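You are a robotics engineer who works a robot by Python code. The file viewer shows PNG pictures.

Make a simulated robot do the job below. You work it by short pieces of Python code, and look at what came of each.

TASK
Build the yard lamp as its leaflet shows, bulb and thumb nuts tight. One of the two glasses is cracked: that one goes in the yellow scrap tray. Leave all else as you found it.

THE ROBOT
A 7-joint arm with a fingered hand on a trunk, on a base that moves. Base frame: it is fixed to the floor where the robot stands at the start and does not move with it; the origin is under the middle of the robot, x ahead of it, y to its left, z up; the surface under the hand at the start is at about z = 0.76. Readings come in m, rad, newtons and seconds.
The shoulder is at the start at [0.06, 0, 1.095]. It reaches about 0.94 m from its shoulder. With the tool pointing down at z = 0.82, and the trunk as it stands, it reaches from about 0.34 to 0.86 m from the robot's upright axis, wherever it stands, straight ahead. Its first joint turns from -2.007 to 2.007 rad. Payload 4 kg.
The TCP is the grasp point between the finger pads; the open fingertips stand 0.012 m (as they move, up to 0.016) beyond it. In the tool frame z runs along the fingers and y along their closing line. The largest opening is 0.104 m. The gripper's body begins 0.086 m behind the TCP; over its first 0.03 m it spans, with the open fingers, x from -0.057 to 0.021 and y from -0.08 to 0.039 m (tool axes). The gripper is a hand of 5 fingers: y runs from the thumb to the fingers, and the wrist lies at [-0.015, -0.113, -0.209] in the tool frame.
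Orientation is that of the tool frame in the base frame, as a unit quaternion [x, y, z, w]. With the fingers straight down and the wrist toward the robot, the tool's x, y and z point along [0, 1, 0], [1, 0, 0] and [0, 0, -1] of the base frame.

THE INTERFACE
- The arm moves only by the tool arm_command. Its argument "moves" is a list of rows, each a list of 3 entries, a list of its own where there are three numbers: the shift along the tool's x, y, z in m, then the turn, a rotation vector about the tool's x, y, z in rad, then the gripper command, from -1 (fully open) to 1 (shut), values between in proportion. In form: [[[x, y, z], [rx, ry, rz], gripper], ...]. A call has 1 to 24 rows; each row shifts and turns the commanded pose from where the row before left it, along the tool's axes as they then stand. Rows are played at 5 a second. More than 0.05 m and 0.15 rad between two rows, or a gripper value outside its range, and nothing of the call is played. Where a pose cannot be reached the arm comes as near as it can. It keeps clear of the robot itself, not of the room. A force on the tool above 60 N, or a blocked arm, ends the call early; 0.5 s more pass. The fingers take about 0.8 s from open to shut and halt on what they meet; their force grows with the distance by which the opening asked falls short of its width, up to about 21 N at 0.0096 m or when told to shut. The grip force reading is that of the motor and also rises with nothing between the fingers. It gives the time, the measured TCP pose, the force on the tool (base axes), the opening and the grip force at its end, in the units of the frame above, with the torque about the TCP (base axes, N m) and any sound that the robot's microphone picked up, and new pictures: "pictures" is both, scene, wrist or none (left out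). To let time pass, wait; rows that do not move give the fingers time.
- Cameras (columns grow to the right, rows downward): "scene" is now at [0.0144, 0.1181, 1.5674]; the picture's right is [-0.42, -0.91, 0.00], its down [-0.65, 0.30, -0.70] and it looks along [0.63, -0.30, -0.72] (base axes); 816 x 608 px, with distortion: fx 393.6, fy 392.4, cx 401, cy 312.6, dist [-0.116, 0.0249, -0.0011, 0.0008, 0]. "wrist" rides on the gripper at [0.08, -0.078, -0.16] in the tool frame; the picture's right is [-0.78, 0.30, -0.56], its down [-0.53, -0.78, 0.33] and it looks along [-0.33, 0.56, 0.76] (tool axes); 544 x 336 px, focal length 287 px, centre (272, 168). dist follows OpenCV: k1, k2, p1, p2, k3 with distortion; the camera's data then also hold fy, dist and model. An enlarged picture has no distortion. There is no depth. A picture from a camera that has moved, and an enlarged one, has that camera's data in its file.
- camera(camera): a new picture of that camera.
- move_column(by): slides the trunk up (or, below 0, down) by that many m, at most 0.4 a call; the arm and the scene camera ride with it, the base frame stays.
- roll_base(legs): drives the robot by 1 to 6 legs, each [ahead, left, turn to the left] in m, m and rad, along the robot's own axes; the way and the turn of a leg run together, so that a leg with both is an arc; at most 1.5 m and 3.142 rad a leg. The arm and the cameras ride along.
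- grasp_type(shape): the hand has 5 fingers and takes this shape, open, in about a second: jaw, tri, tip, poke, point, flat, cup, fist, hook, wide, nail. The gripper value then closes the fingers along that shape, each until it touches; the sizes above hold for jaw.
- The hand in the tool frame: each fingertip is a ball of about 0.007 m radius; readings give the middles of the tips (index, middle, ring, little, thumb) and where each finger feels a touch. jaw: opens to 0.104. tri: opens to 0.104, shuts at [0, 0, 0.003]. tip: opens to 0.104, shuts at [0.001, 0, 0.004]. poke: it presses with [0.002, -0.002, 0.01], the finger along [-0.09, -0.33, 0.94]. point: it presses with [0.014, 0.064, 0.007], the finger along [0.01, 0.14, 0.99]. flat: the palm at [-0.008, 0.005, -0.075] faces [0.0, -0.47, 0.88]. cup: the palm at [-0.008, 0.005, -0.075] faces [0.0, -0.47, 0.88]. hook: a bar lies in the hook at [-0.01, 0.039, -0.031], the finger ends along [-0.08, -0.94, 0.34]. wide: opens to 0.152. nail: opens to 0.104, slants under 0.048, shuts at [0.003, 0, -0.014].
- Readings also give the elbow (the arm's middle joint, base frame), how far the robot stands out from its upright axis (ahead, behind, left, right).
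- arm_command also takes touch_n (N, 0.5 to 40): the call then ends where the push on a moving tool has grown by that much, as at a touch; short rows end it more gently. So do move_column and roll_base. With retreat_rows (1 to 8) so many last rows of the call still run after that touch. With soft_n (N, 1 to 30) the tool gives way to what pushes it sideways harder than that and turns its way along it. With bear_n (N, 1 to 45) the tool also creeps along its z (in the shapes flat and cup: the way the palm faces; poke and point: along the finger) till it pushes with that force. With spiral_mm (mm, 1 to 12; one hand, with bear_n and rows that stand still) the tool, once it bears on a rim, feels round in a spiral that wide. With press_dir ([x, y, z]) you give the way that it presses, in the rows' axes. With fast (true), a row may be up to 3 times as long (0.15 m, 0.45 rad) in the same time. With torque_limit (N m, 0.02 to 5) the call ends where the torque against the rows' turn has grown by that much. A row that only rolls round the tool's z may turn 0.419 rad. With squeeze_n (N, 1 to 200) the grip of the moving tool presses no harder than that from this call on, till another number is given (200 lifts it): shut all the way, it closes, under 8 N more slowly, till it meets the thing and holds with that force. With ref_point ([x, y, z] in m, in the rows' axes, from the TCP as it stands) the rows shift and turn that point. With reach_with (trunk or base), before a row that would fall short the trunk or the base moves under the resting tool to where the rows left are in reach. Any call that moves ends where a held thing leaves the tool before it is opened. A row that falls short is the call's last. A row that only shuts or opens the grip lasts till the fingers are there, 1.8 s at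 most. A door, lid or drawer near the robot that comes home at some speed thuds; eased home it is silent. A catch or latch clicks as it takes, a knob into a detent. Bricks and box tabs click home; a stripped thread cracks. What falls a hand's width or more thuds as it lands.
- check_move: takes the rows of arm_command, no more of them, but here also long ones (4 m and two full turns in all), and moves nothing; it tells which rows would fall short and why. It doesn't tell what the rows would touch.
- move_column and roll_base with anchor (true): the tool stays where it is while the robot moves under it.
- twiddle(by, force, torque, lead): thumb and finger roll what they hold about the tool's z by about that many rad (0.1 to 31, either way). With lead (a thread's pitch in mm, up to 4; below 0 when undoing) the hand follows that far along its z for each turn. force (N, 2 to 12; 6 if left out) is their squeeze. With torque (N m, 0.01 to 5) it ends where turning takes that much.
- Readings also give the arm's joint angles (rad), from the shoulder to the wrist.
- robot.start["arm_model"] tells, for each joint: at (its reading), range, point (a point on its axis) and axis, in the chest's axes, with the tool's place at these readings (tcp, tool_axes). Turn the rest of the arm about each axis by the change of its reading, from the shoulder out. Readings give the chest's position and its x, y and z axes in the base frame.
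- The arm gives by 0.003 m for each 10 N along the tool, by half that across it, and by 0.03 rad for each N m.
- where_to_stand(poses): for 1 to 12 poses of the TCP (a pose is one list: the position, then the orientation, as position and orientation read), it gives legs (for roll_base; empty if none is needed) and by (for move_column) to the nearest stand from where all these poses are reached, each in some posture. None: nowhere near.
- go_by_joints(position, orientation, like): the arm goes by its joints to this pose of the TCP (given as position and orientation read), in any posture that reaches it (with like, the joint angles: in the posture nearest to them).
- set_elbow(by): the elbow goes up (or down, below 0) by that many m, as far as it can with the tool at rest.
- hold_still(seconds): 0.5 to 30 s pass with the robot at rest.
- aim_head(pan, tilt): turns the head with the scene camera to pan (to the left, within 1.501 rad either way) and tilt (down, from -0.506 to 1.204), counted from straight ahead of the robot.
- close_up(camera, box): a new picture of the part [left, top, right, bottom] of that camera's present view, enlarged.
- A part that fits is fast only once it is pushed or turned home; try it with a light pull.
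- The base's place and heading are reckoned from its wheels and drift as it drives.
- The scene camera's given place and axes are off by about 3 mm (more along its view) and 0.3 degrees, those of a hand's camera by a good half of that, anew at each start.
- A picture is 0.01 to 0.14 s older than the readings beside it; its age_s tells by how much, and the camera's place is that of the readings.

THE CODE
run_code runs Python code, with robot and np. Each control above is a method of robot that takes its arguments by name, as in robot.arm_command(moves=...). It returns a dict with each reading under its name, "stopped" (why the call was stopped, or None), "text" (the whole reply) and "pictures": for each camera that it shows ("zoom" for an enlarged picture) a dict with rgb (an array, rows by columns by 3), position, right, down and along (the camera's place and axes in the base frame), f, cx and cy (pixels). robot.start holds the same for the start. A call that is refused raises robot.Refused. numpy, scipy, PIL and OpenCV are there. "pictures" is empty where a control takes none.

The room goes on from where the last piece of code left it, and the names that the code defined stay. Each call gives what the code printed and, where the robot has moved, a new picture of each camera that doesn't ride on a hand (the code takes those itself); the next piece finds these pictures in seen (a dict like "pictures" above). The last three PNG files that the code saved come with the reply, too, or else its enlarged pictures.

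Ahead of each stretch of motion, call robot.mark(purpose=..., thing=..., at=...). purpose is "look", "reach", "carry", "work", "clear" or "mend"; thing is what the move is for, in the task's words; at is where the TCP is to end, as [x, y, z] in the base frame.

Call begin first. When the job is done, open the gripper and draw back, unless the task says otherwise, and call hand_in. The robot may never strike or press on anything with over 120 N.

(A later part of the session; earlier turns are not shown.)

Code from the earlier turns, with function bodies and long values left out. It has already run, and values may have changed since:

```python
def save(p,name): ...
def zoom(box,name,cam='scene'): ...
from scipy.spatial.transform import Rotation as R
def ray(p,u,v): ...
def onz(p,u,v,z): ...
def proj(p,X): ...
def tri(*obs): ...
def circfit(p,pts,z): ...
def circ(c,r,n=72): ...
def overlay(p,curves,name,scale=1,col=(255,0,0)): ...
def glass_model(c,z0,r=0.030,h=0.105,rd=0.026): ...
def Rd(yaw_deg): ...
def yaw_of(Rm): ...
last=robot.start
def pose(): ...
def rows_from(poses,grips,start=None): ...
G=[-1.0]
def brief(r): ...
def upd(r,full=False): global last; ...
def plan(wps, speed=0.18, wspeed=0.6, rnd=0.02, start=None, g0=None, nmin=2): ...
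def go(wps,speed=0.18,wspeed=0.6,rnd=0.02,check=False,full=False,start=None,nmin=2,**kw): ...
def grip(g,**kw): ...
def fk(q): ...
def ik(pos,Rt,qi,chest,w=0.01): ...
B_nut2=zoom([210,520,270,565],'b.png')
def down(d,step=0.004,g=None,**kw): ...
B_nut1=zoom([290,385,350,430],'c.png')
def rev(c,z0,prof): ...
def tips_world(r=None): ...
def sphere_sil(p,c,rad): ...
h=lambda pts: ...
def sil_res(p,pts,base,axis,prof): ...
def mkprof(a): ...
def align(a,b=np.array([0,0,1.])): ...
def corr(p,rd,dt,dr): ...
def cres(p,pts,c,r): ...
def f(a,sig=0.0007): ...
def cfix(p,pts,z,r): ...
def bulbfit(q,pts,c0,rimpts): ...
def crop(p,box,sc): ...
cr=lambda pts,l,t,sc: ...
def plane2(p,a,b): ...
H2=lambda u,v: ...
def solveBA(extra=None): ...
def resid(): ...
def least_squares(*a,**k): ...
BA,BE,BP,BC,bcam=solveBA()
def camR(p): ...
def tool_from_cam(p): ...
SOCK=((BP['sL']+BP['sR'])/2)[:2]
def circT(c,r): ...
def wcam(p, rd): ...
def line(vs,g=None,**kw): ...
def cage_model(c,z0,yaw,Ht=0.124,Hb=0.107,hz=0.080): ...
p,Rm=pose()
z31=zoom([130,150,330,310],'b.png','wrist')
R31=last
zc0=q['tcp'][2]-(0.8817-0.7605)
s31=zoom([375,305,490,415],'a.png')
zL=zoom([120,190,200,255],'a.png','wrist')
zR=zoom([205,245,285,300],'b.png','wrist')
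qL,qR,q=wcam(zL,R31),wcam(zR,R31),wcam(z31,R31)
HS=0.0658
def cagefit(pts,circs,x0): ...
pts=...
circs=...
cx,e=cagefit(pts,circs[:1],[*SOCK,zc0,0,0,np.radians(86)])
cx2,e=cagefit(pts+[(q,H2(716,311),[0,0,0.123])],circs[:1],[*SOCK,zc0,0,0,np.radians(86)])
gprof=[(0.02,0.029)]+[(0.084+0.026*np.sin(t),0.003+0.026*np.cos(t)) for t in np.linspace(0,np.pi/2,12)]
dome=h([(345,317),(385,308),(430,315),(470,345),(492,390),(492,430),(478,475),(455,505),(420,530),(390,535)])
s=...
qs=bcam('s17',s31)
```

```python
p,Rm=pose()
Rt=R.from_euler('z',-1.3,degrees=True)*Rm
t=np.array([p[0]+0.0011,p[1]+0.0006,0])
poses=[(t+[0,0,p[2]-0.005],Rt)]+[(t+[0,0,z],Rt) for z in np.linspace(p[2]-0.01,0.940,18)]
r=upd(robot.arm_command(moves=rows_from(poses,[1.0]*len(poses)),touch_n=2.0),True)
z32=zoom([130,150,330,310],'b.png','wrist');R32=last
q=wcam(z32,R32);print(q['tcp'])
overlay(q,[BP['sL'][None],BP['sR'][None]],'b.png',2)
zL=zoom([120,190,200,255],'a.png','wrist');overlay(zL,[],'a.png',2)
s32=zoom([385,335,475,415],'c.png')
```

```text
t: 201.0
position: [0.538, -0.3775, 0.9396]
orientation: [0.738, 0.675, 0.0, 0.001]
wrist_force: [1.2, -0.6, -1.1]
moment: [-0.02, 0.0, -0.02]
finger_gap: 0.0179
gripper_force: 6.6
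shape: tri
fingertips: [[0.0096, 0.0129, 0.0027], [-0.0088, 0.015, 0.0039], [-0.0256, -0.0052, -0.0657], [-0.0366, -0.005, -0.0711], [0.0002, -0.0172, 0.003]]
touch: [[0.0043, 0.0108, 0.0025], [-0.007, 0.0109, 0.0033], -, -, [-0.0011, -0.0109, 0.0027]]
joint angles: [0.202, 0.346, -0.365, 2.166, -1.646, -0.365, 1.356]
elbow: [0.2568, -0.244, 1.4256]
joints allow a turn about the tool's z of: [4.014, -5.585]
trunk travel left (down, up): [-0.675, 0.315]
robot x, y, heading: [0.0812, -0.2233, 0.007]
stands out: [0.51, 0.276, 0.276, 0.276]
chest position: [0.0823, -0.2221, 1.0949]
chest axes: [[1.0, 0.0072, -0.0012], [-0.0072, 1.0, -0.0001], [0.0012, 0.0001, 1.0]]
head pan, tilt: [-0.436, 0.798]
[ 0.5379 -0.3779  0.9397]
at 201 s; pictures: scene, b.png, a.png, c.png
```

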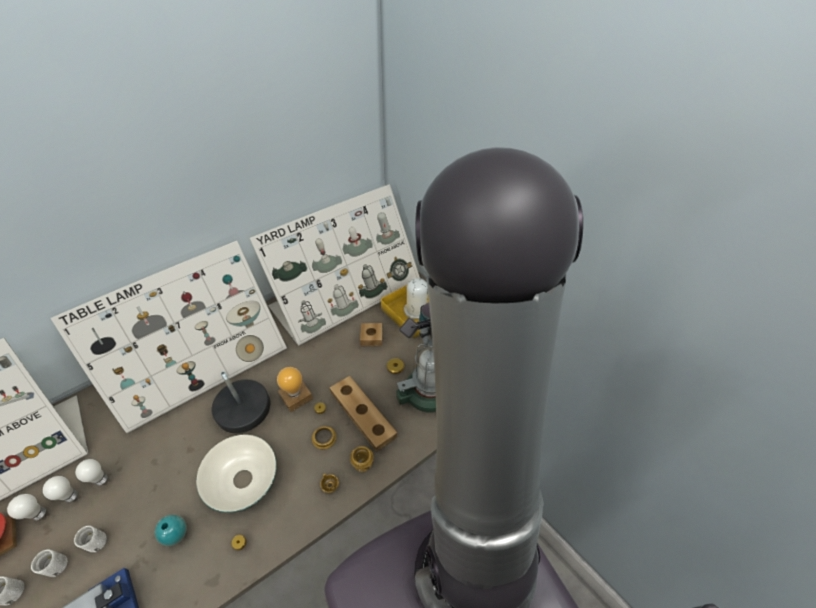

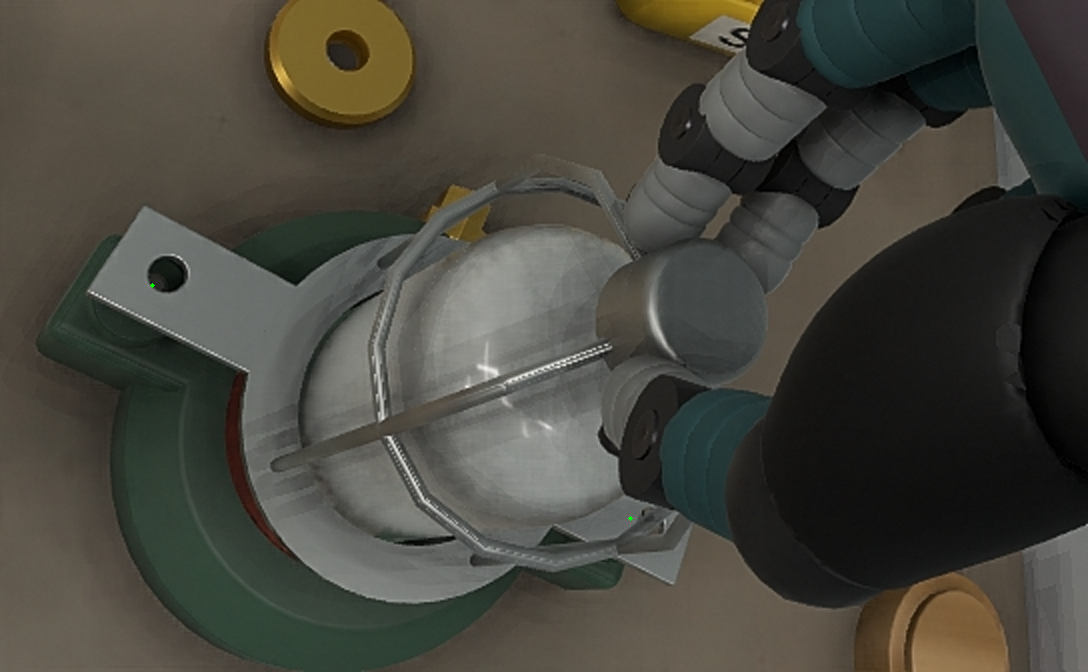

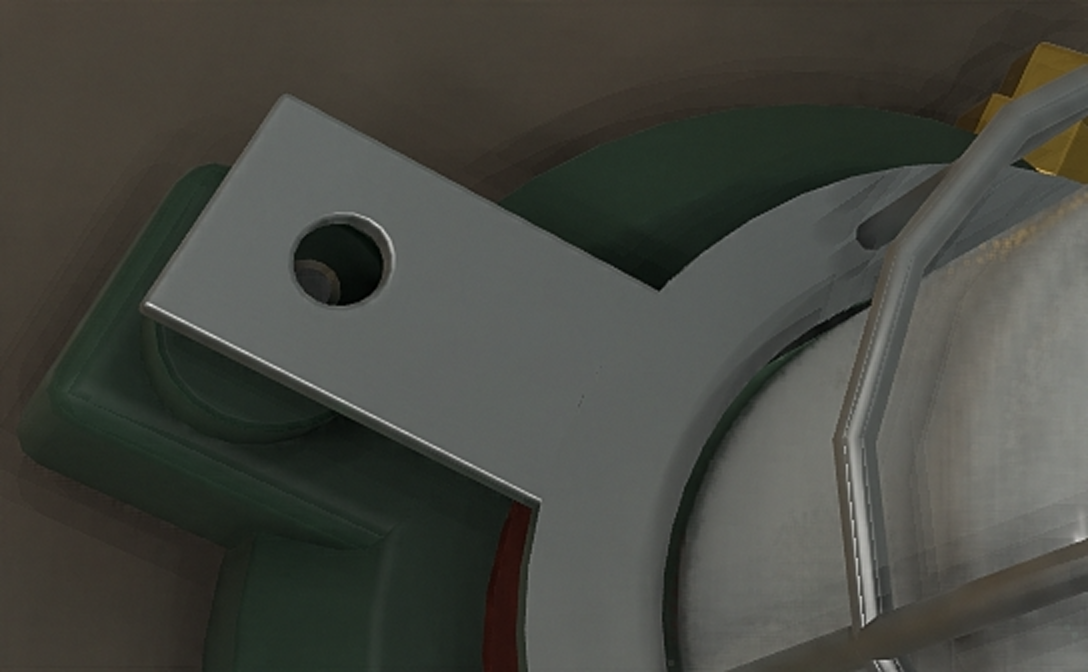

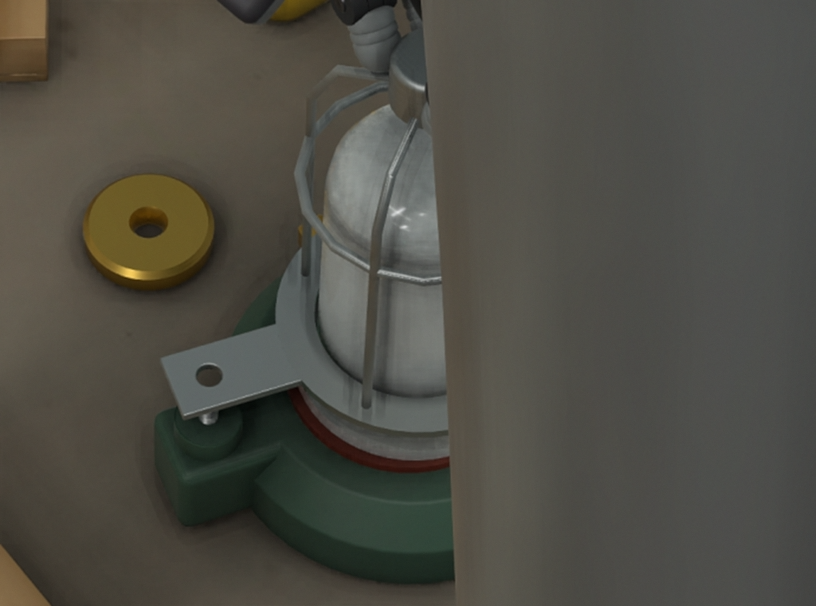

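```python
qL=wcam(zL,R32);zc=q['tcp'][2]-0.1212+0.0025
hl=onz(qL,*H2(343,261),zc);sl=onz(qL,*H2(312,287),0.812);print(hl,sl,hl-sl)
cR=onz(q,*H2(676,582),zc);cF=onz(qL,*H2(286,95),zc);cN=onz(qL,*H2(145,305),zc);print('ear line',np.degrees(np.arctan2(*(cN-cR)[[1,0]])),np.linalg.norm(cN-cR))
print('centre',(cR+cF)/2,'base ear R corner?')
qs=bcam('s17',s32);print('scene',onz(qs,209,374,zc),onz(qs,209,416,0.80),BP['sL'])
```

```text
[ 0.5435 -0.314   0.821 ] [ 0.5427 -0.3134  0.812 ] [ 0.0008 -0.0005  0.009 ]
ear line 85.1553433142449 0.1556663095969079
centre [ 0.5378 -0.3799  0.821 ] base ear R corner?
scene [ 0.5431 -0.3131  0.821 ] [ 0.5421 -0.3127  0.8   ] [ 0.5423 -0.3127  0.8119]
at 201 s; pictures: none, as the robot has not moved
```

```python
p,Rm=pose()
Rt=R.from_euler('z',0.8,degrees=True)*Rm
t=np.array([p[0]+0.0002,p[1]+0.0005,0])
poses=[(t+[0,0,p[2]-0.001],Rt)]+[(t+[0,0,z],Rt) for z in np.linspace(p[2]-0.003,0.913,9)]
r=upd(robot.arm_command(moves=rows_from(poses,[1.0]*len(poses)),touch_n=2.0),True)
z33=zoom([130,150,330,310],'b.png','wrist');R33=last
q=wcam(z33,R33);print(q['tcp'])
overlay(q,[BP['sL'][None],BP['sR'][None]],'b.png',2)
zR=zoom([215,235,295,295],'a.png','wrist');overlay(zR,[],'a.png',2)
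s33=zoom([385,335,475,415],'c.png')
```

```text
t: 203.3
position: [0.5374, -0.3784, 0.921]
orientation: [0.732, 0.681, -0.001, 0.001]
wrist_force: [0.7, -0.3, -0.1]
moment: [0.02, 0.02, 0.03]
finger_gap: 0.0185
gripper_force: 6.5
shape: tri
fingertips: [[0.0096, 0.0129, 0.0027], [-0.0093, 0.0144, 0.0024], [-0.0256, -0.0052, -0.0657], [-0.0366, -0.005, -0.0711], [0.0002, -0.0172, 0.003]]
touch: [[0.0052, 0.0086, 0.0025], [-0.0062, 0.0095, 0.0036], -, -, [-0.0006, -0.0129, 0.0023]]
joint angles: [0.227, 0.398, -0.344, 2.169, -1.508, -0.382, 1.199]
elbow: [0.2748, -0.2524, 1.4178]
joints allow a turn about the tool's z of: [4.014, -5.585]
trunk travel left (down, up): [-0.676, 0.314]
robot x, y, heading: [0.0812, -0.2233, 0.007]
stands out: [0.509, 0.276, 0.276, 0.276]
chest position: [0.0821, -0.222, 1.0948]
chest axes: [[1.0, 0.0072, -0.0011], [-0.0072, 1.0, -0.0002], [0.0011, 0.0002, 1.0]]
head pan, tilt: [-0.436, 0.798]
stopped in row 9: the force on the tool changed by as much as was asked; the commanded pose now lies on the row's line, as far along as the tool got
[ 0.539  -0.3775  0.9214]
at 203 s; pictures: scene, b.png, a.png, c.png
```

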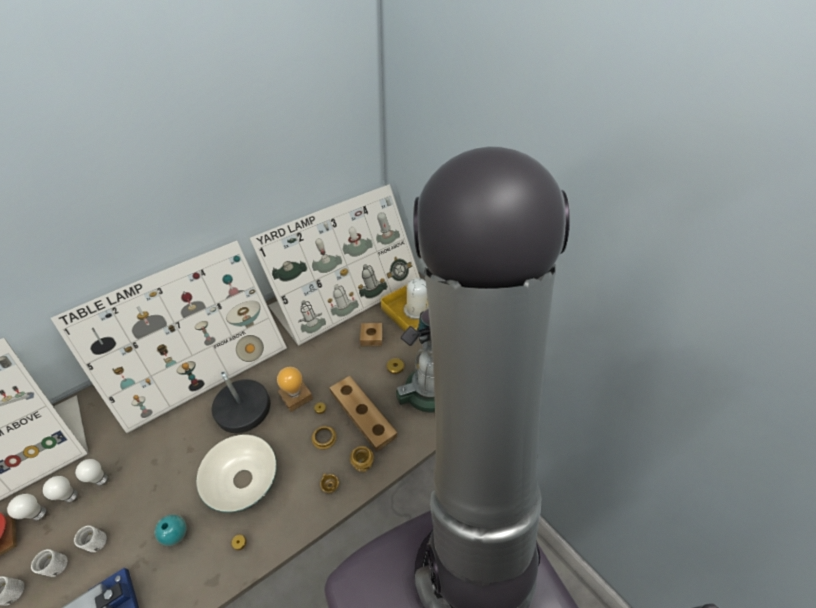

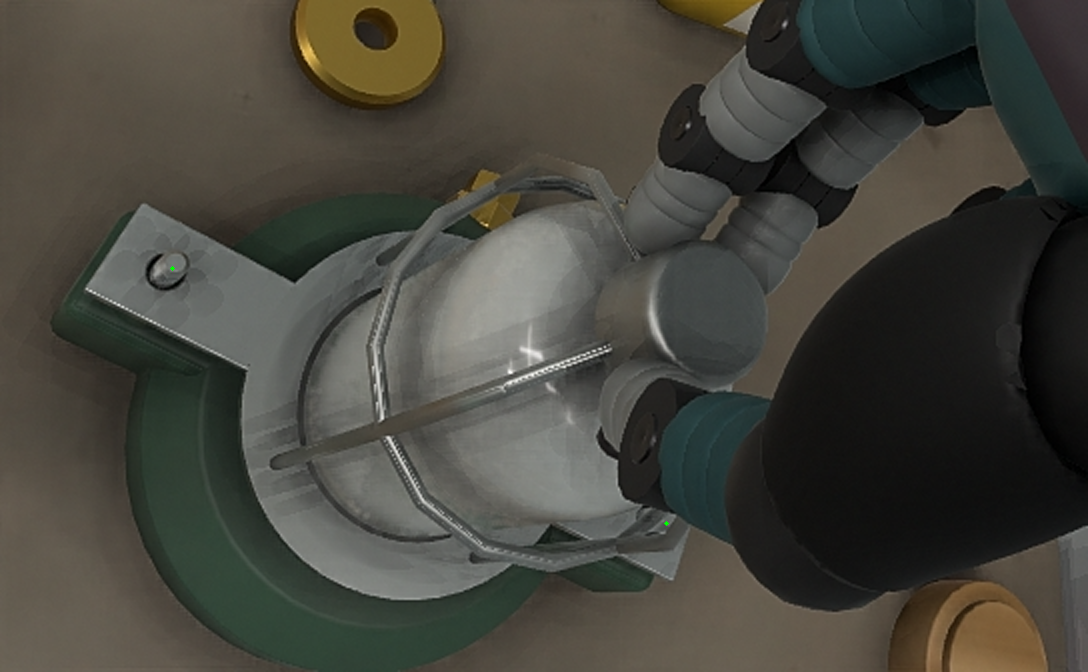

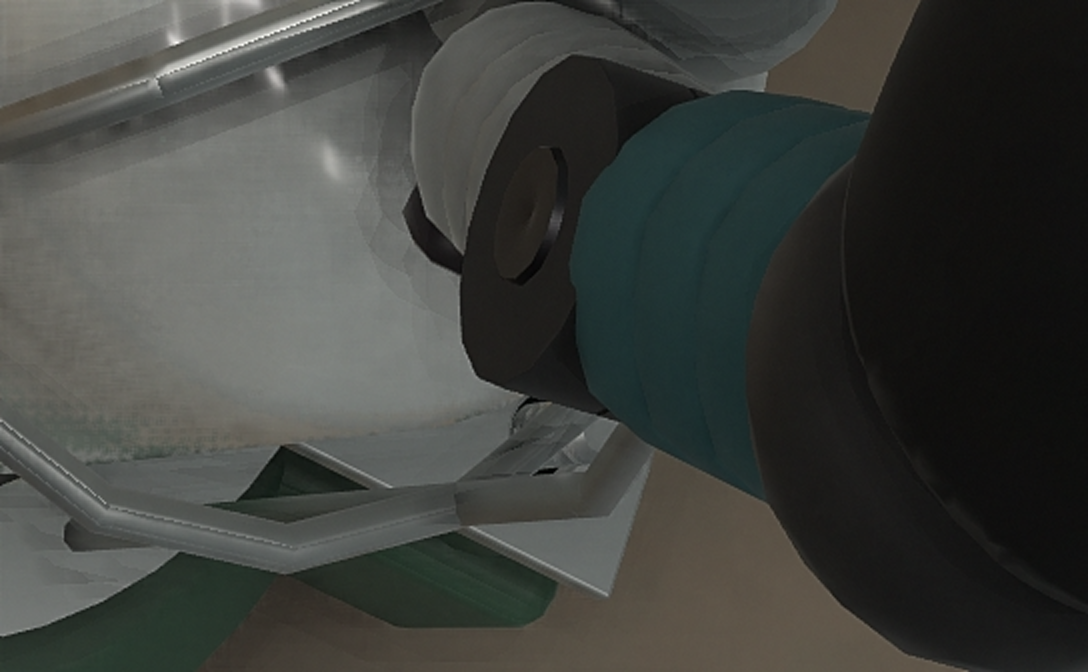

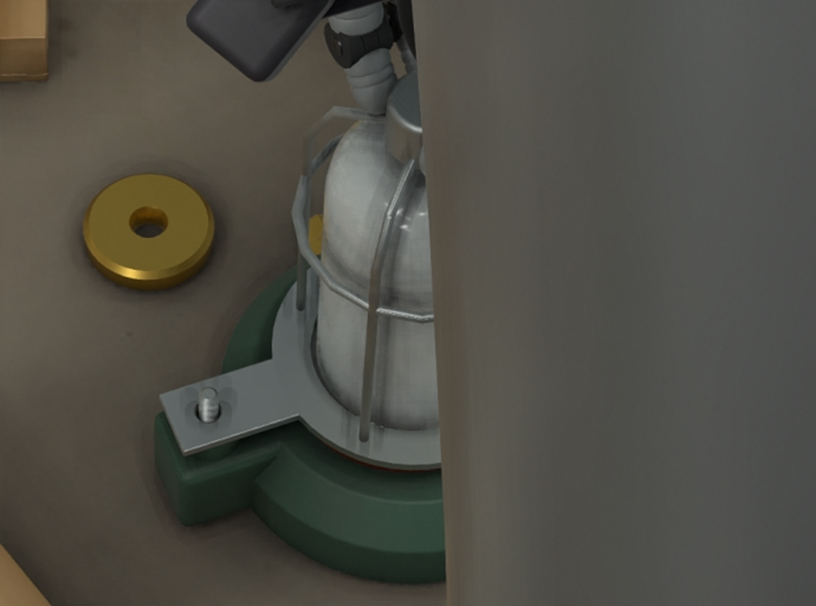

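```python
S=robot.camera(camera='scene')['pictures']['scene'];qs=bcam('s17',S)
zn=zoom([265,355,385,450],'a.png');qn=bcam('s17',zn)
zn2=zoom([150,480,290,585],'b.png');qn2=bcam('s17',zn2)
print('orange block',onz(qs,294,394,0.785),'bulb',onz(qs,289,379,0.84),'brass ring',onz(qs,323,437,0.765),'rack corners',onz(qs,331,385,0.785),onz(qs,379,445,0.785))
print('nut2',onz(bcam('s2',B_nut2),396,285,0.7744),'bead',onz(qs,170,529,0.785),'shade',onz(qs,237,472,0.79),onz(qs,232,511,0.795))
print('nut1',BP['nut1'])
def nut_model(c,ztop): return [circ([c[0],c[1],ztop],0.0112),circ([c[0],c[1],ztop-0.001],0.012),circ([c[0],c[1],ztop-0.0095],0.012),circ([c[0],c[1],ztop],0.0028)]
overlay(bcam('s3',B_nut1),nut_model(BP['nut1'],0.7744),'c.png')
```

```text
orange block [ 0.6458 -0.0807  0.785 ] bulb [ 0.6499 -0.0818  0.84  ] brass ring [ 0.5252 -0.1109  0.765 ] rack corners [ 0.6348 -0.1676  0.785 ] [ 0.449 -0.213  0.785]
nut2 [0.3773 0.1011 0.7744] bead [0.4443 0.2176 0.785 ] shade [0.5062 0.0745 0.79  ] [0.4296 0.0962 0.795 ]
nut1 [ 0.5944 -0.1263  0.7744]
at 203 s; pictures: a.png, b.png, c.png
```

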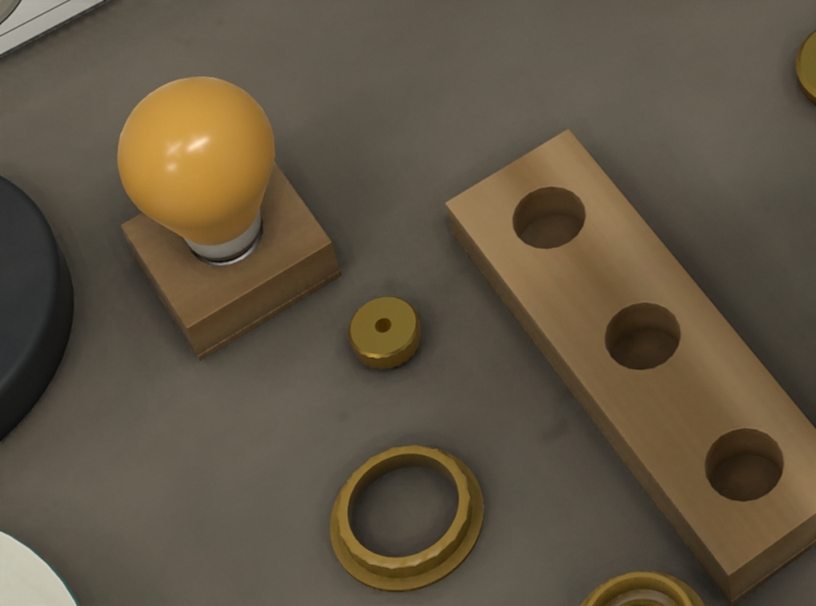

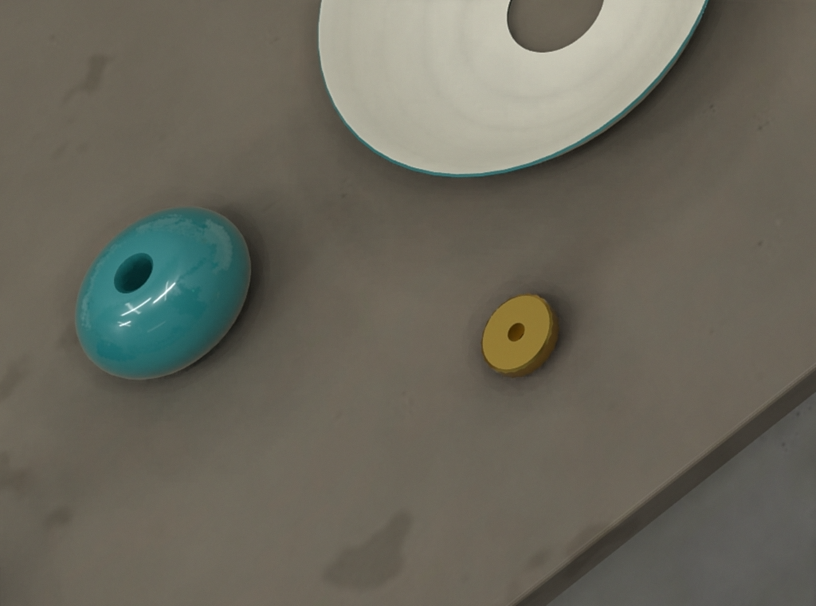

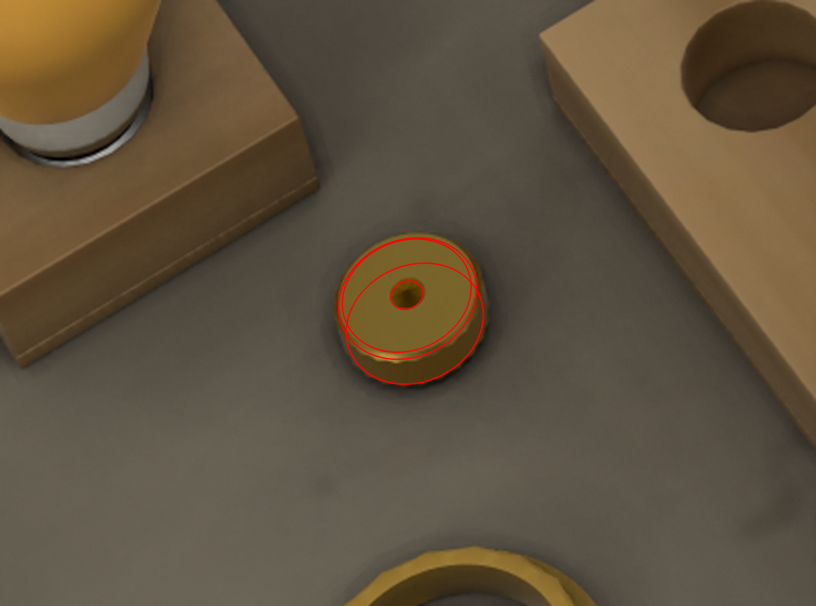

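```python
N1=BP['nut1'].copy()
p,Rm=pose()
wp=[([p[0],p[1],0.95],Rd(-4),0.1),([0.565,-0.25,0.935],Rd(-22)),([0.588,-0.145,0.85],Rd(-32)),([N1[0],N1[1],0.81],Rd(-32)),([N1[0],N1[1],0.7735],Rd(-32))]
go(wp,check=True)
qq=np.array(last['joint angles']);ch=np.array(last['chest position'])
for P_,Q_ in plan(wp)[0]:
    qq,e=ik(P_,Q_,qq,ch);print(P_,qq.round(2),round(e,3))
```

```text
14 rows
every row is in reach
fingertips at the last pose, as now bent (base frame): [[0.612, -0.124, 0.772], [0.604, -0.141, 0.772], [0.578, -0.144, 0.839], [0.572, -0.154, 0.845], [0.581, -0.116, 0.772]]
[ 0.5376 -0.3775  0.9262] [ 0.22  0.38 -0.35  2.17 -1.56 -0.38  1.25] 0.0
[ 0.5387 -0.3724  0.9392] [ 0.18  0.34 -0.36  2.17 -1.66 -0.36  1.37] 0.0
[ 0.5431 -0.3517  0.946 ] [ 0.11  0.3  -0.35  2.19 -1.68 -0.27  1.5 ] 0.0
[ 0.55   -0.3199  0.9432] [ 0.03  0.29 -0.29  2.21 -1.58 -0.12  1.55] 0.0
[ 0.557  -0.2874  0.9393] [ 0.02  0.29 -0.14  2.22 -1.67  0.04  1.8 ] 0.001
[ 0.5637 -0.256   0.9326] [-0.06  0.32 -0.09  2.21 -1.57  0.18  1.86] 0.0
[ 0.5698 -0.2282  0.9169] [-0.13  0.38 -0.06  2.19 -1.6   0.27  2.02] 0.0
[ 0.5754 -0.2024  0.8965] [-0.2   0.46 -0.03  2.16 -1.62  0.35  2.16] 0.0
[ 0.581  -0.1768  0.8756] [-0.25  0.54 -0.    2.11 -1.6   0.43  2.26] 0.0
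[ 0.5866 -0.1527  0.8536] [-0.31  0.63  0.02  2.06 -1.58  0.49  2.33] 0.0
[ 0.5914 -0.1354  0.8265] [-0.34  0.73  0.03  2.01 -1.61  0.52  2.42] 0.0
[ 0.5939 -0.1278  0.798 ] [-0.36  0.81  0.03  1.97 -1.69  0.53  2.53] 0.0
[ 0.5944 -0.1265  0.7797] [-0.36  0.87  0.03  1.95 -1.75  0.53  2.6 ] 0.0
[ 0.5944 -0.1263  0.7735] [-0.37  0.89  0.03  1.95 -1.77  0.54  2.62] 0.0
at 203 s; pictures: scene
```

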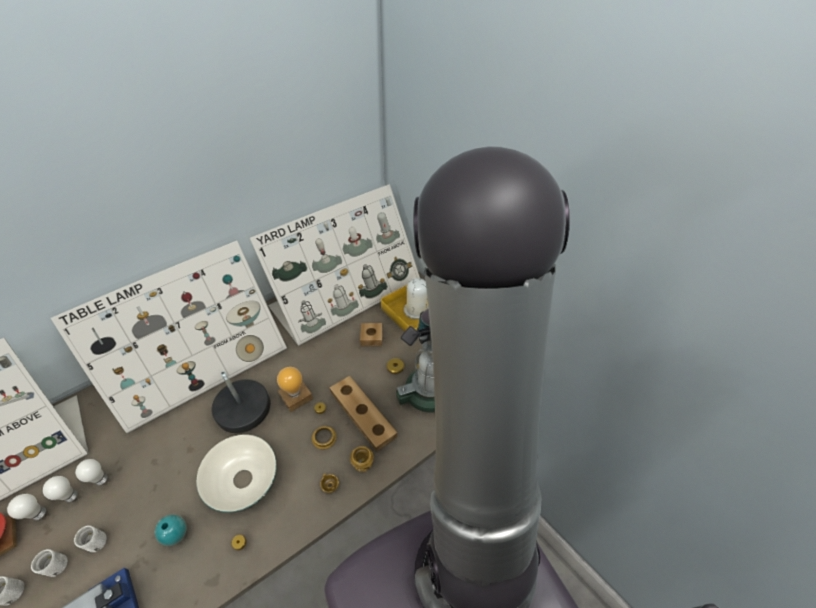

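```python
robot.mark(purpose='clear',thing='cage',at=[0.538,-0.378,0.95])
r=grip(0.1)
robot.mark(purpose='reach',thing='first thumb nut',at=[N1[0],N1[1],0.7735])
p,Rm=pose()
wp=[([p[0],p[1],0.955],Rd(-4),0.1),([0.565,-0.25,0.935],Rd(-22)),([0.586,-0.148,0.85],Rd(-33)),([N1[0]-0.002,N1[1]-0.003,0.812],Rd(-33))]
r=go(wp,speed=0.15,rnd=0.012)
r=upd(robot.grasp_type(shape='tip'),True);G[0]=-1
W34=robot.camera(camera='wrist')['pictures']['wrist'];R34=last
overlay(wcam(W34,R34),nut_model(N1,0.7744),'a.png',2)
z34=zoom([205,195,285,255],'b.png','wrist');overlay(wcam(z34,R34),nut_model(N1,0.7744),'b.png',2)
s34=zoom([385,340,475,415],'c.png')
```

```text
t: 204.8
position: [0.5375, -0.3786, 0.9212]
orientation: [0.732, 0.681, -0.001, 0.001]
wrist_force: [0.2, 0.1, 0.1]
mean force: [0.16, 0.32, -0.03]
moment: [0.02, 0.0, 0.02]
finger_gap: 0.0474
gripper_force: 0.0
shape: tri
fingertips: [[0.0085, 0.03, 0.0038], [-0.0087, 0.0307, 0.0046], [-0.0244, -0.0072, -0.0556], [-0.0365, -0.0082, -0.0623], [-0.0006, -0.0306, 0.0035]]
joint angles: [0.227, 0.398, -0.344, 2.169, -1.508, -0.38, 1.199]
elbow: [0.2748, -0.2524, 1.4178]
joints allow a turn about the tool's z of: [4.014, -5.585]
trunk travel left (down, up): [-0.676, 0.314]
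robot x, y, heading: [0.0812, -0.2233, 0.007]
stands out: [0.52, 0.276, 0.276, 0.276]
chest position: [0.0821, -0.222, 1.0949]
chest axes: [[1.0, 0.0072, -0.0011], [-0.0072, 1.0, -0.0002], [0.0011, 0.0002, 1.0]]
head pan, tilt: [-0.436, 0.798]
t 208.2 pos [0.5927, -0.1267, 0.8127] yaw -33.1 F [-0.4, -0.6, 0.8] M [-0.01, -0.02, 0.03] gap 0.0474 gf 0.0 stop None
t: 209.1
position: [0.5928, -0.1267, 0.8127]
orientation: [0.879, 0.477, -0.001, 0.001]
wrist_force: [0.9, 0.2, -0.6]
moment: [0.0, -0.01, -0.02]
finger_gap: 0.1015
gripper_force: 0.1
shape: tip
fingertips: [[0.0008, 0.056, 0.0036], [-0.0084, -0.0035, -0.0434], [-0.0245, -0.0067, -0.0554], [-0.0365, -0.0082, -0.0623], [-0.0002, -0.0597, 0.0024]]
joint angles: [-0.937, 0.918, -0.668, 1.984, -0.808, 0.096, 1.948]
elbow: [0.3021, 0.0039, 1.3086]
trunk travel left (down, up): [-0.676, 0.314]
robot x, y, heading: [0.0812, -0.2233, 0.007]
stands out: [0.572, 0.276, 0.304, 0.276]
chest position: [0.0835, -0.2189, 1.0951]
chest axes: [[1.0, 0.0072, -0.0013], [-0.0072, 1.0, -0.0015], [0.0013, 0.0015, 1.0]]
head pan, tilt: [-0.436, 0.798]
at 209 s; pictures: scene, a.png, b.png, c.png
```

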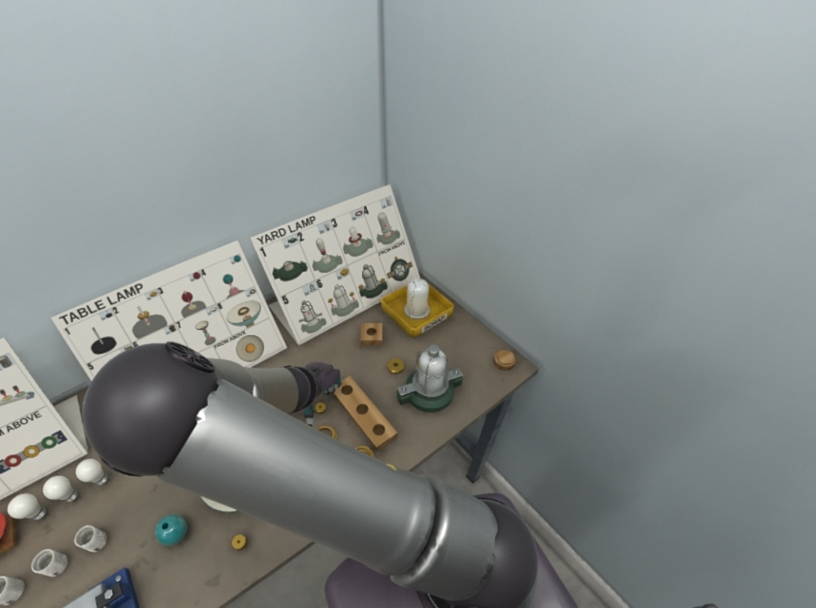

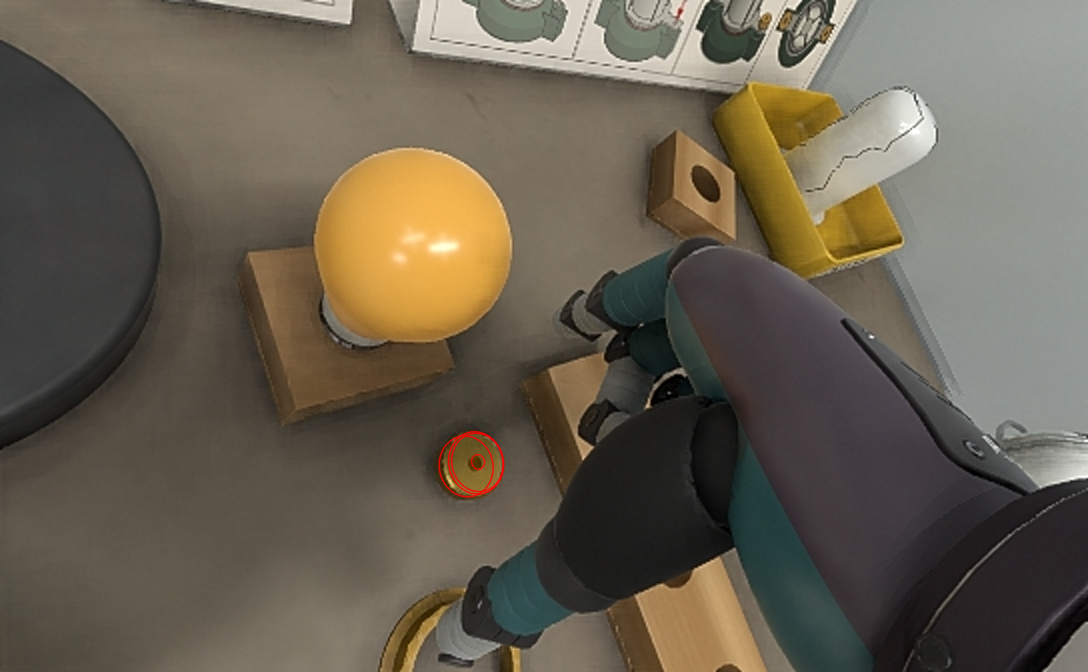

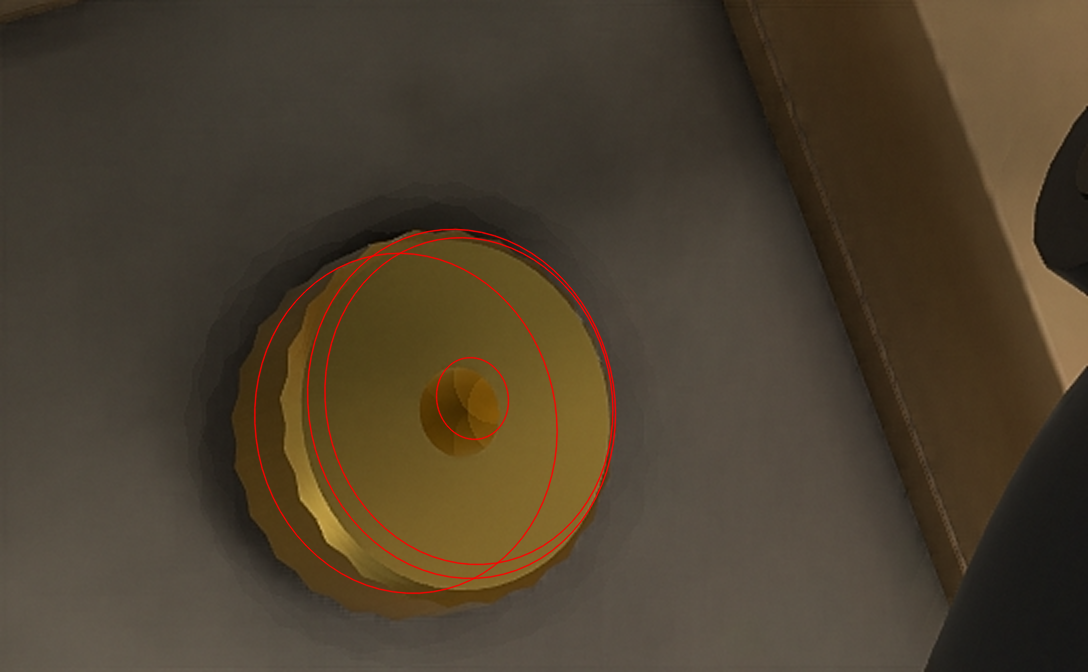

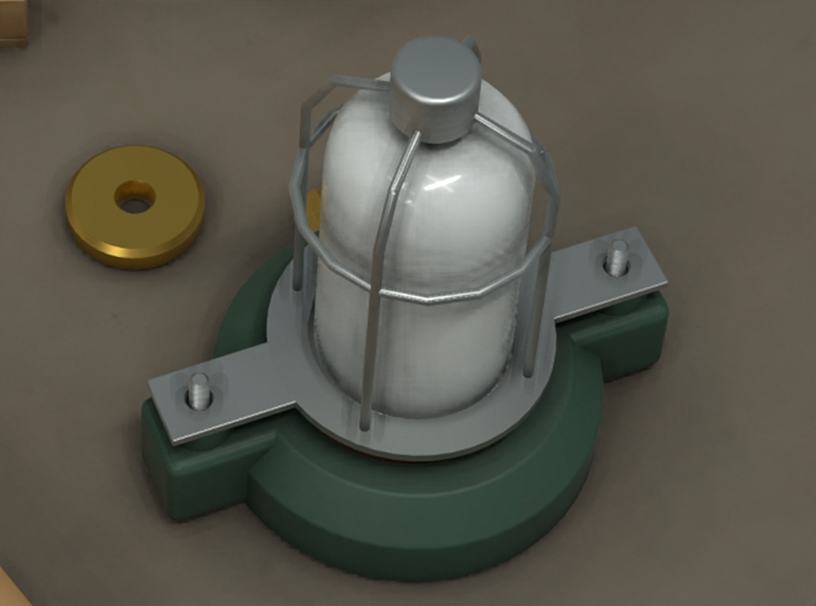

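```python
q=wcam(z34,R34);n1=onz(q,*H2(459,412),0.7744);print(n1,q['tcp'],tri((q,*H2(459,412)),(bcam('s3',B_nut1),407,293)))
t=n1-Rd(-33).apply([0.0003,-0.0006,0])+(np.array(last['position'])-q['tcp'])
r=go([([t[0],t[1],0.797],Rd(-33),0.0),([t[0],t[1],0.7742],Rd(-33),0.3)],speed=0.035,rnd=0.004,full=True)
z35=zoom([225,185,315,260],'b.png','wrist');R35=last;q=wcam(z35,R35);print(q['tcp'])
def tipsq(q,rd): return q['tcp']+q['R'].apply(np.array(rd['fingertips']))
tw=tipsq(q,R35)
overlay(q,nut_model(n1,0.7744)[3:]+[sphere_sil(q,tw[i],0.007) for i in (0,4)],'b.png',2)
```

```text
[ 0.5936 -0.1252  0.7744] [ 0.5922 -0.1269  0.8127] (array([ 0.5941, -0.126 ,  0.7741]), [0.0007665592665606211, 0.0007665592665605006])
t: 211.5
position: [0.5948, -0.1261, 0.7746]
orientation: [0.879, 0.476, 0.002, -0.001]
wrist_force: [0.3, 0.4, -0.2]
moment: [-0.03, 0.0, 0.0]
finger_gap: 0.0366
gripper_force: 0.1
shape: tip
fingertips: [[0.0002, 0.0255, 0.0038], [-0.0096, -0.003, -0.0468], [-0.0247, -0.007, -0.0562], [-0.0365, -0.0082, -0.0623], [-0.0011, -0.0275, 0.0032]]
joint angles: [-0.974, 1.07, -0.705, 1.951, -0.749, 0.0, 1.997]
elbow: [0.3124, 0.0346, 1.2656]
joints allow a turn about the tool's z of: [2.793, -4.538]
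trunk travel left (down, up): [-0.676, 0.314]
robot x, y, heading: [0.0812, -0.2233, 0.007]
stands out: [0.561, 0.276, 0.337, 0.276]
chest position: [0.0835, -0.2188, 1.0951]
chest axes: [[1.0, 0.0072, -0.0013], [-0.0072, 1.0, -0.0016], [0.0013, 0.0016, 1.0]]
head pan, tilt: [-0.436, 0.798]
[ 0.5947 -0.1257  0.7745]
at 212 s; pictures: scene, b.png
```

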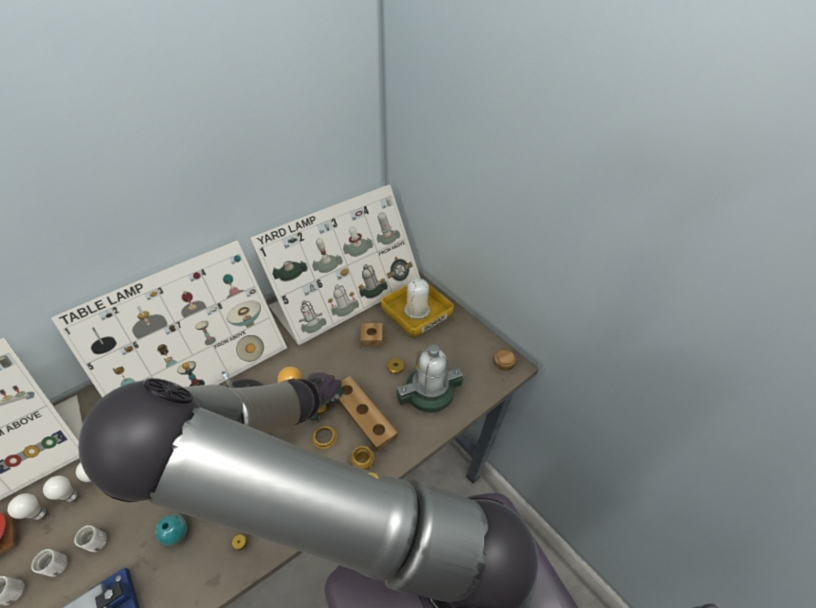

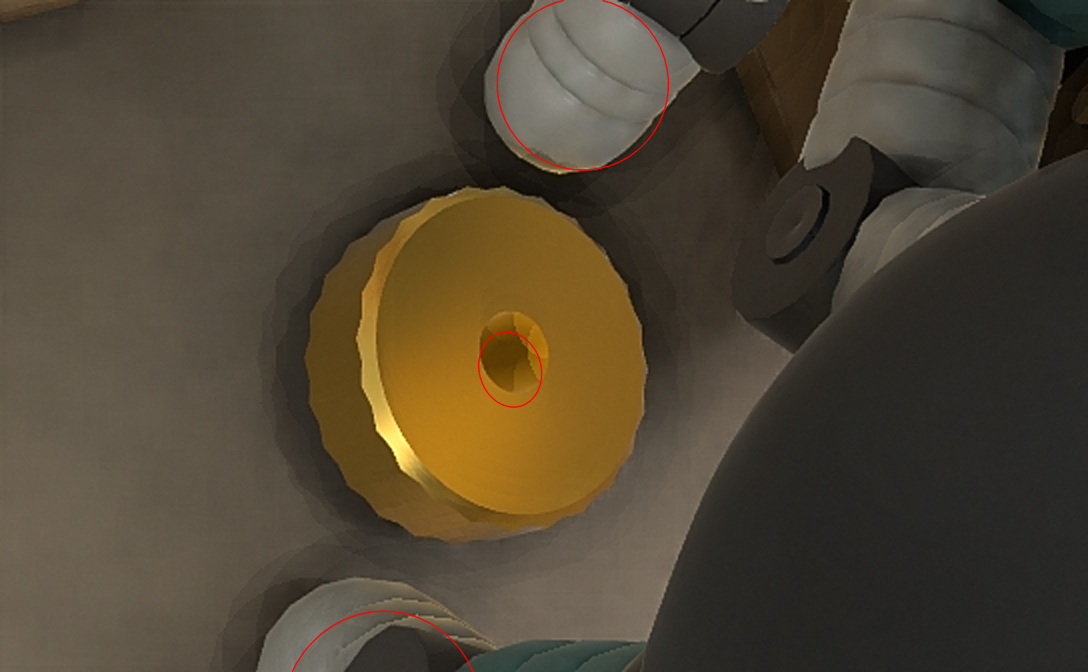

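```python
print(q['R'].inv().apply(onz(q,*H2(514,352),0.7744)-q['tcp']))
r=upd(robot.arm_command(moves=[[[0,0,0.0005],[0,0,0],0.3]]+[[[0,0,0],[0,0,0],1.0]]*4,squeeze_n=7),True);G[0]=1.0
z36=zoom([225,185,315,260],'b.png','wrist');R36=last;q=wcam(z36,R36);print(q['tcp'])
tw=tipsq(q,R36)
overlay(q,nut_model(n1,0.7744)[3:]+[sphere_sil(q,tw[i],0.007) for i in (0,4)],'b.png',2)
```

```text
[-0.0001  0.0001  0.0001]
t: 214.6
position: [0.5949, -0.1274, 0.7728]
orientation: [0.879, 0.476, 0.002, -0.001]
wrist_force: [0.8, 0.1, -0.1]
mean force: [0.17, 0.08, -0.12]
moment: [0.0, 0.04, 0.06]
finger_gap: 0.0251
gripper_force: 7.0
shape: tip
fingertips: [[-0.0001, 0.0178, 0.0033], [-0.0079, -0.0026, -0.0591], [-0.0246, -0.0045, -0.0649], [-0.037, -0.0047, -0.0718], [-0.0002, -0.0187, 0.0019]]
touch: [[0.0001, 0.0135, 0.0035], -, -, -, [0.0008, -0.0117, 0.0023]]
joint angles: [-0.974, 1.072, -0.705, 1.951, -0.747, -0.002, 1.997]
elbow: [0.3118, 0.0389, 1.2621]
joints allow a turn about the tool's z of: [2.793, -4.538]
trunk travel left (down, up): [-0.676, 0.314]
robot x, y, heading: [0.0812, -0.2233, 0.007]
stands out: [0.558, 0.276, 0.337, 0.276]
chest position: [0.0835, -0.2188, 1.0951]
chest axes: [[1.0, 0.0072, -0.0014], [-0.0072, 1.0, -0.0016], [0.0013, 0.0016, 1.0]]
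head pan, tilt: [-0.436, 0.798]
[ 0.5946 -0.1277  0.7735]
at 215 s; pictures: scene, b.png
```

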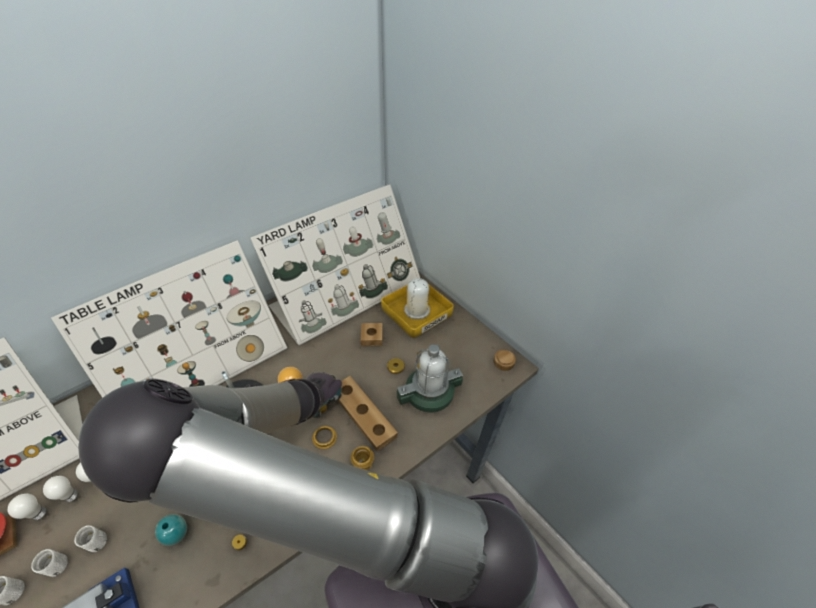

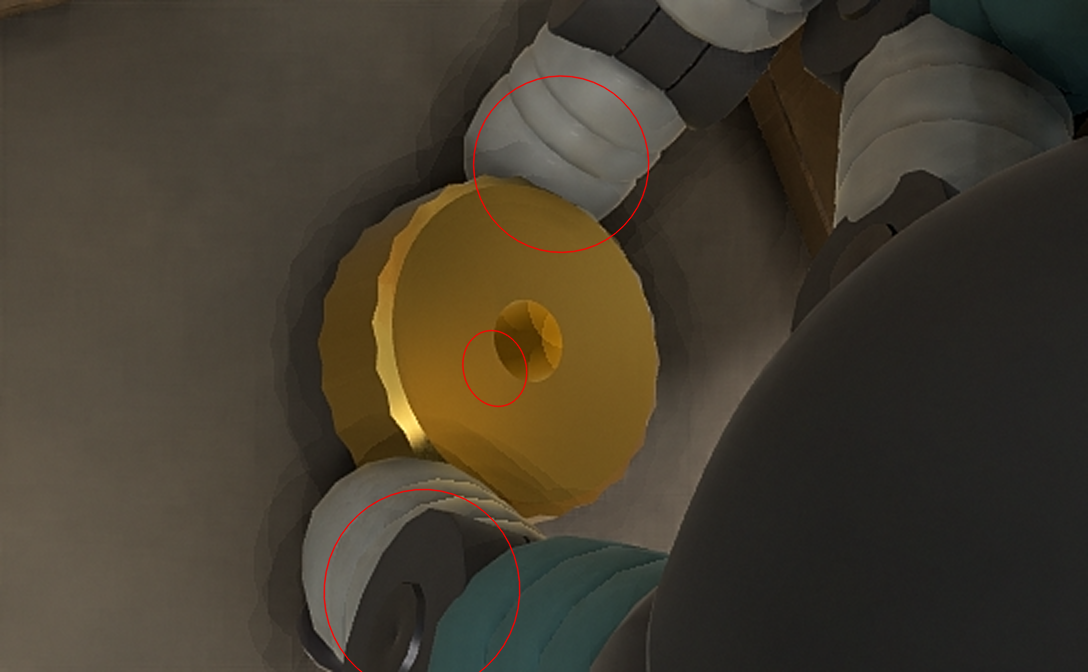

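```python
SR=BP['sR'].copy();SL=BP['sL'].copy()
qs=bcam('s17',s34);print(onz(qs,619,244,0.812),onz(qs,199,378,0.812),SR,SL)
robot.mark(purpose='carry',thing='first thumb nut to the right stud',at=[SR[0],SR[1],0.825])
p,Rm=pose()
wp=[([p[0],p[1],0.80],Rd(-33)),([0.575,-0.17,0.87],Rd(-30)),([0.54,-0.29,0.958],Rd(-14)),([0.53,-0.445,0.958],Rd(-4)),([SR[0]-0.001,SR[1]-0.008,0.89],Rd(-4)),([SR[0],SR[1],0.842],Rd(-4))]
go(wp,check=True)
r=go(wp,speed=0.16,rnd=0.012,full=True)
W37=robot.camera(camera='wrist')['pictures']['wrist'];overlay(W37,[],'a.png',2)
z37=zoom([205,185,315,270],'b.png','wrist');R37=last;q=wcam(z37,R37);print(q['tcp'])
overlay(q,[SR[None]],'b.png',2)
```

```text
[ 0.5335 -0.4443  0.812 ] [ 0.5427 -0.3127  0.812 ] [ 0.5331 -0.444   0.812 ] [ 0.5423 -0.3127  0.8119]
18 rows
every row is in reach
fingertips at the last pose, as now bent (base frame): [[0.552, -0.445, 0.84], [0.532, -0.452, 0.902], [0.528, -0.468, 0.908], [0.527, -0.48, 0.914], [0.516, -0.442, 0.841]]
t: 219.8
position: [0.5354, -0.4434, 0.8452]
orientation: [0.732, 0.681, 0.001, 0.001]
wrist_force: [0.2, 0.4, 0.1]
moment: [0.0, -0.04, -0.01]
finger_gap: 0.0251
gripper_force: 6.8
shape: tip
fingertips: [[-0.0001, 0.0178, 0.0033], [-0.0079, -0.0026, -0.0591], [-0.0246, -0.0045, -0.0649], [-0.037, -0.0047, -0.0718], [-0.0002, -0.0187, 0.0019]]
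touch: [[-0.0004, 0.0127, 0.0033], -, -, -, [0.0004, -0.0123, 0.0023]]
joint angles: [0.19, 0.764, -0.597, 2.053, -1.225, -0.702, 0.929]
elbow: [0.3786, -0.2669, 1.3509]
joints allow a turn about the tool's z of: [4.189, -5.411]
trunk travel left (down, up): [-0.676, 0.314]
robot x, y, heading: [0.0812, -0.2233, 0.007]
stands out: [0.499, 0.276, 0.276, 0.29]
chest position: [0.0829, -0.2209, 1.0961]
chest axes: [[1.0, 0.0072, -0.0014], [-0.0072, 1.0, 0.0], [0.0014, 0.0, 1.0]]
head pan, tilt: [-0.436, 0.798]
[ 0.5355 -0.4435  0.8448]
at 220 s; pictures: scene, a.png, b.png
```

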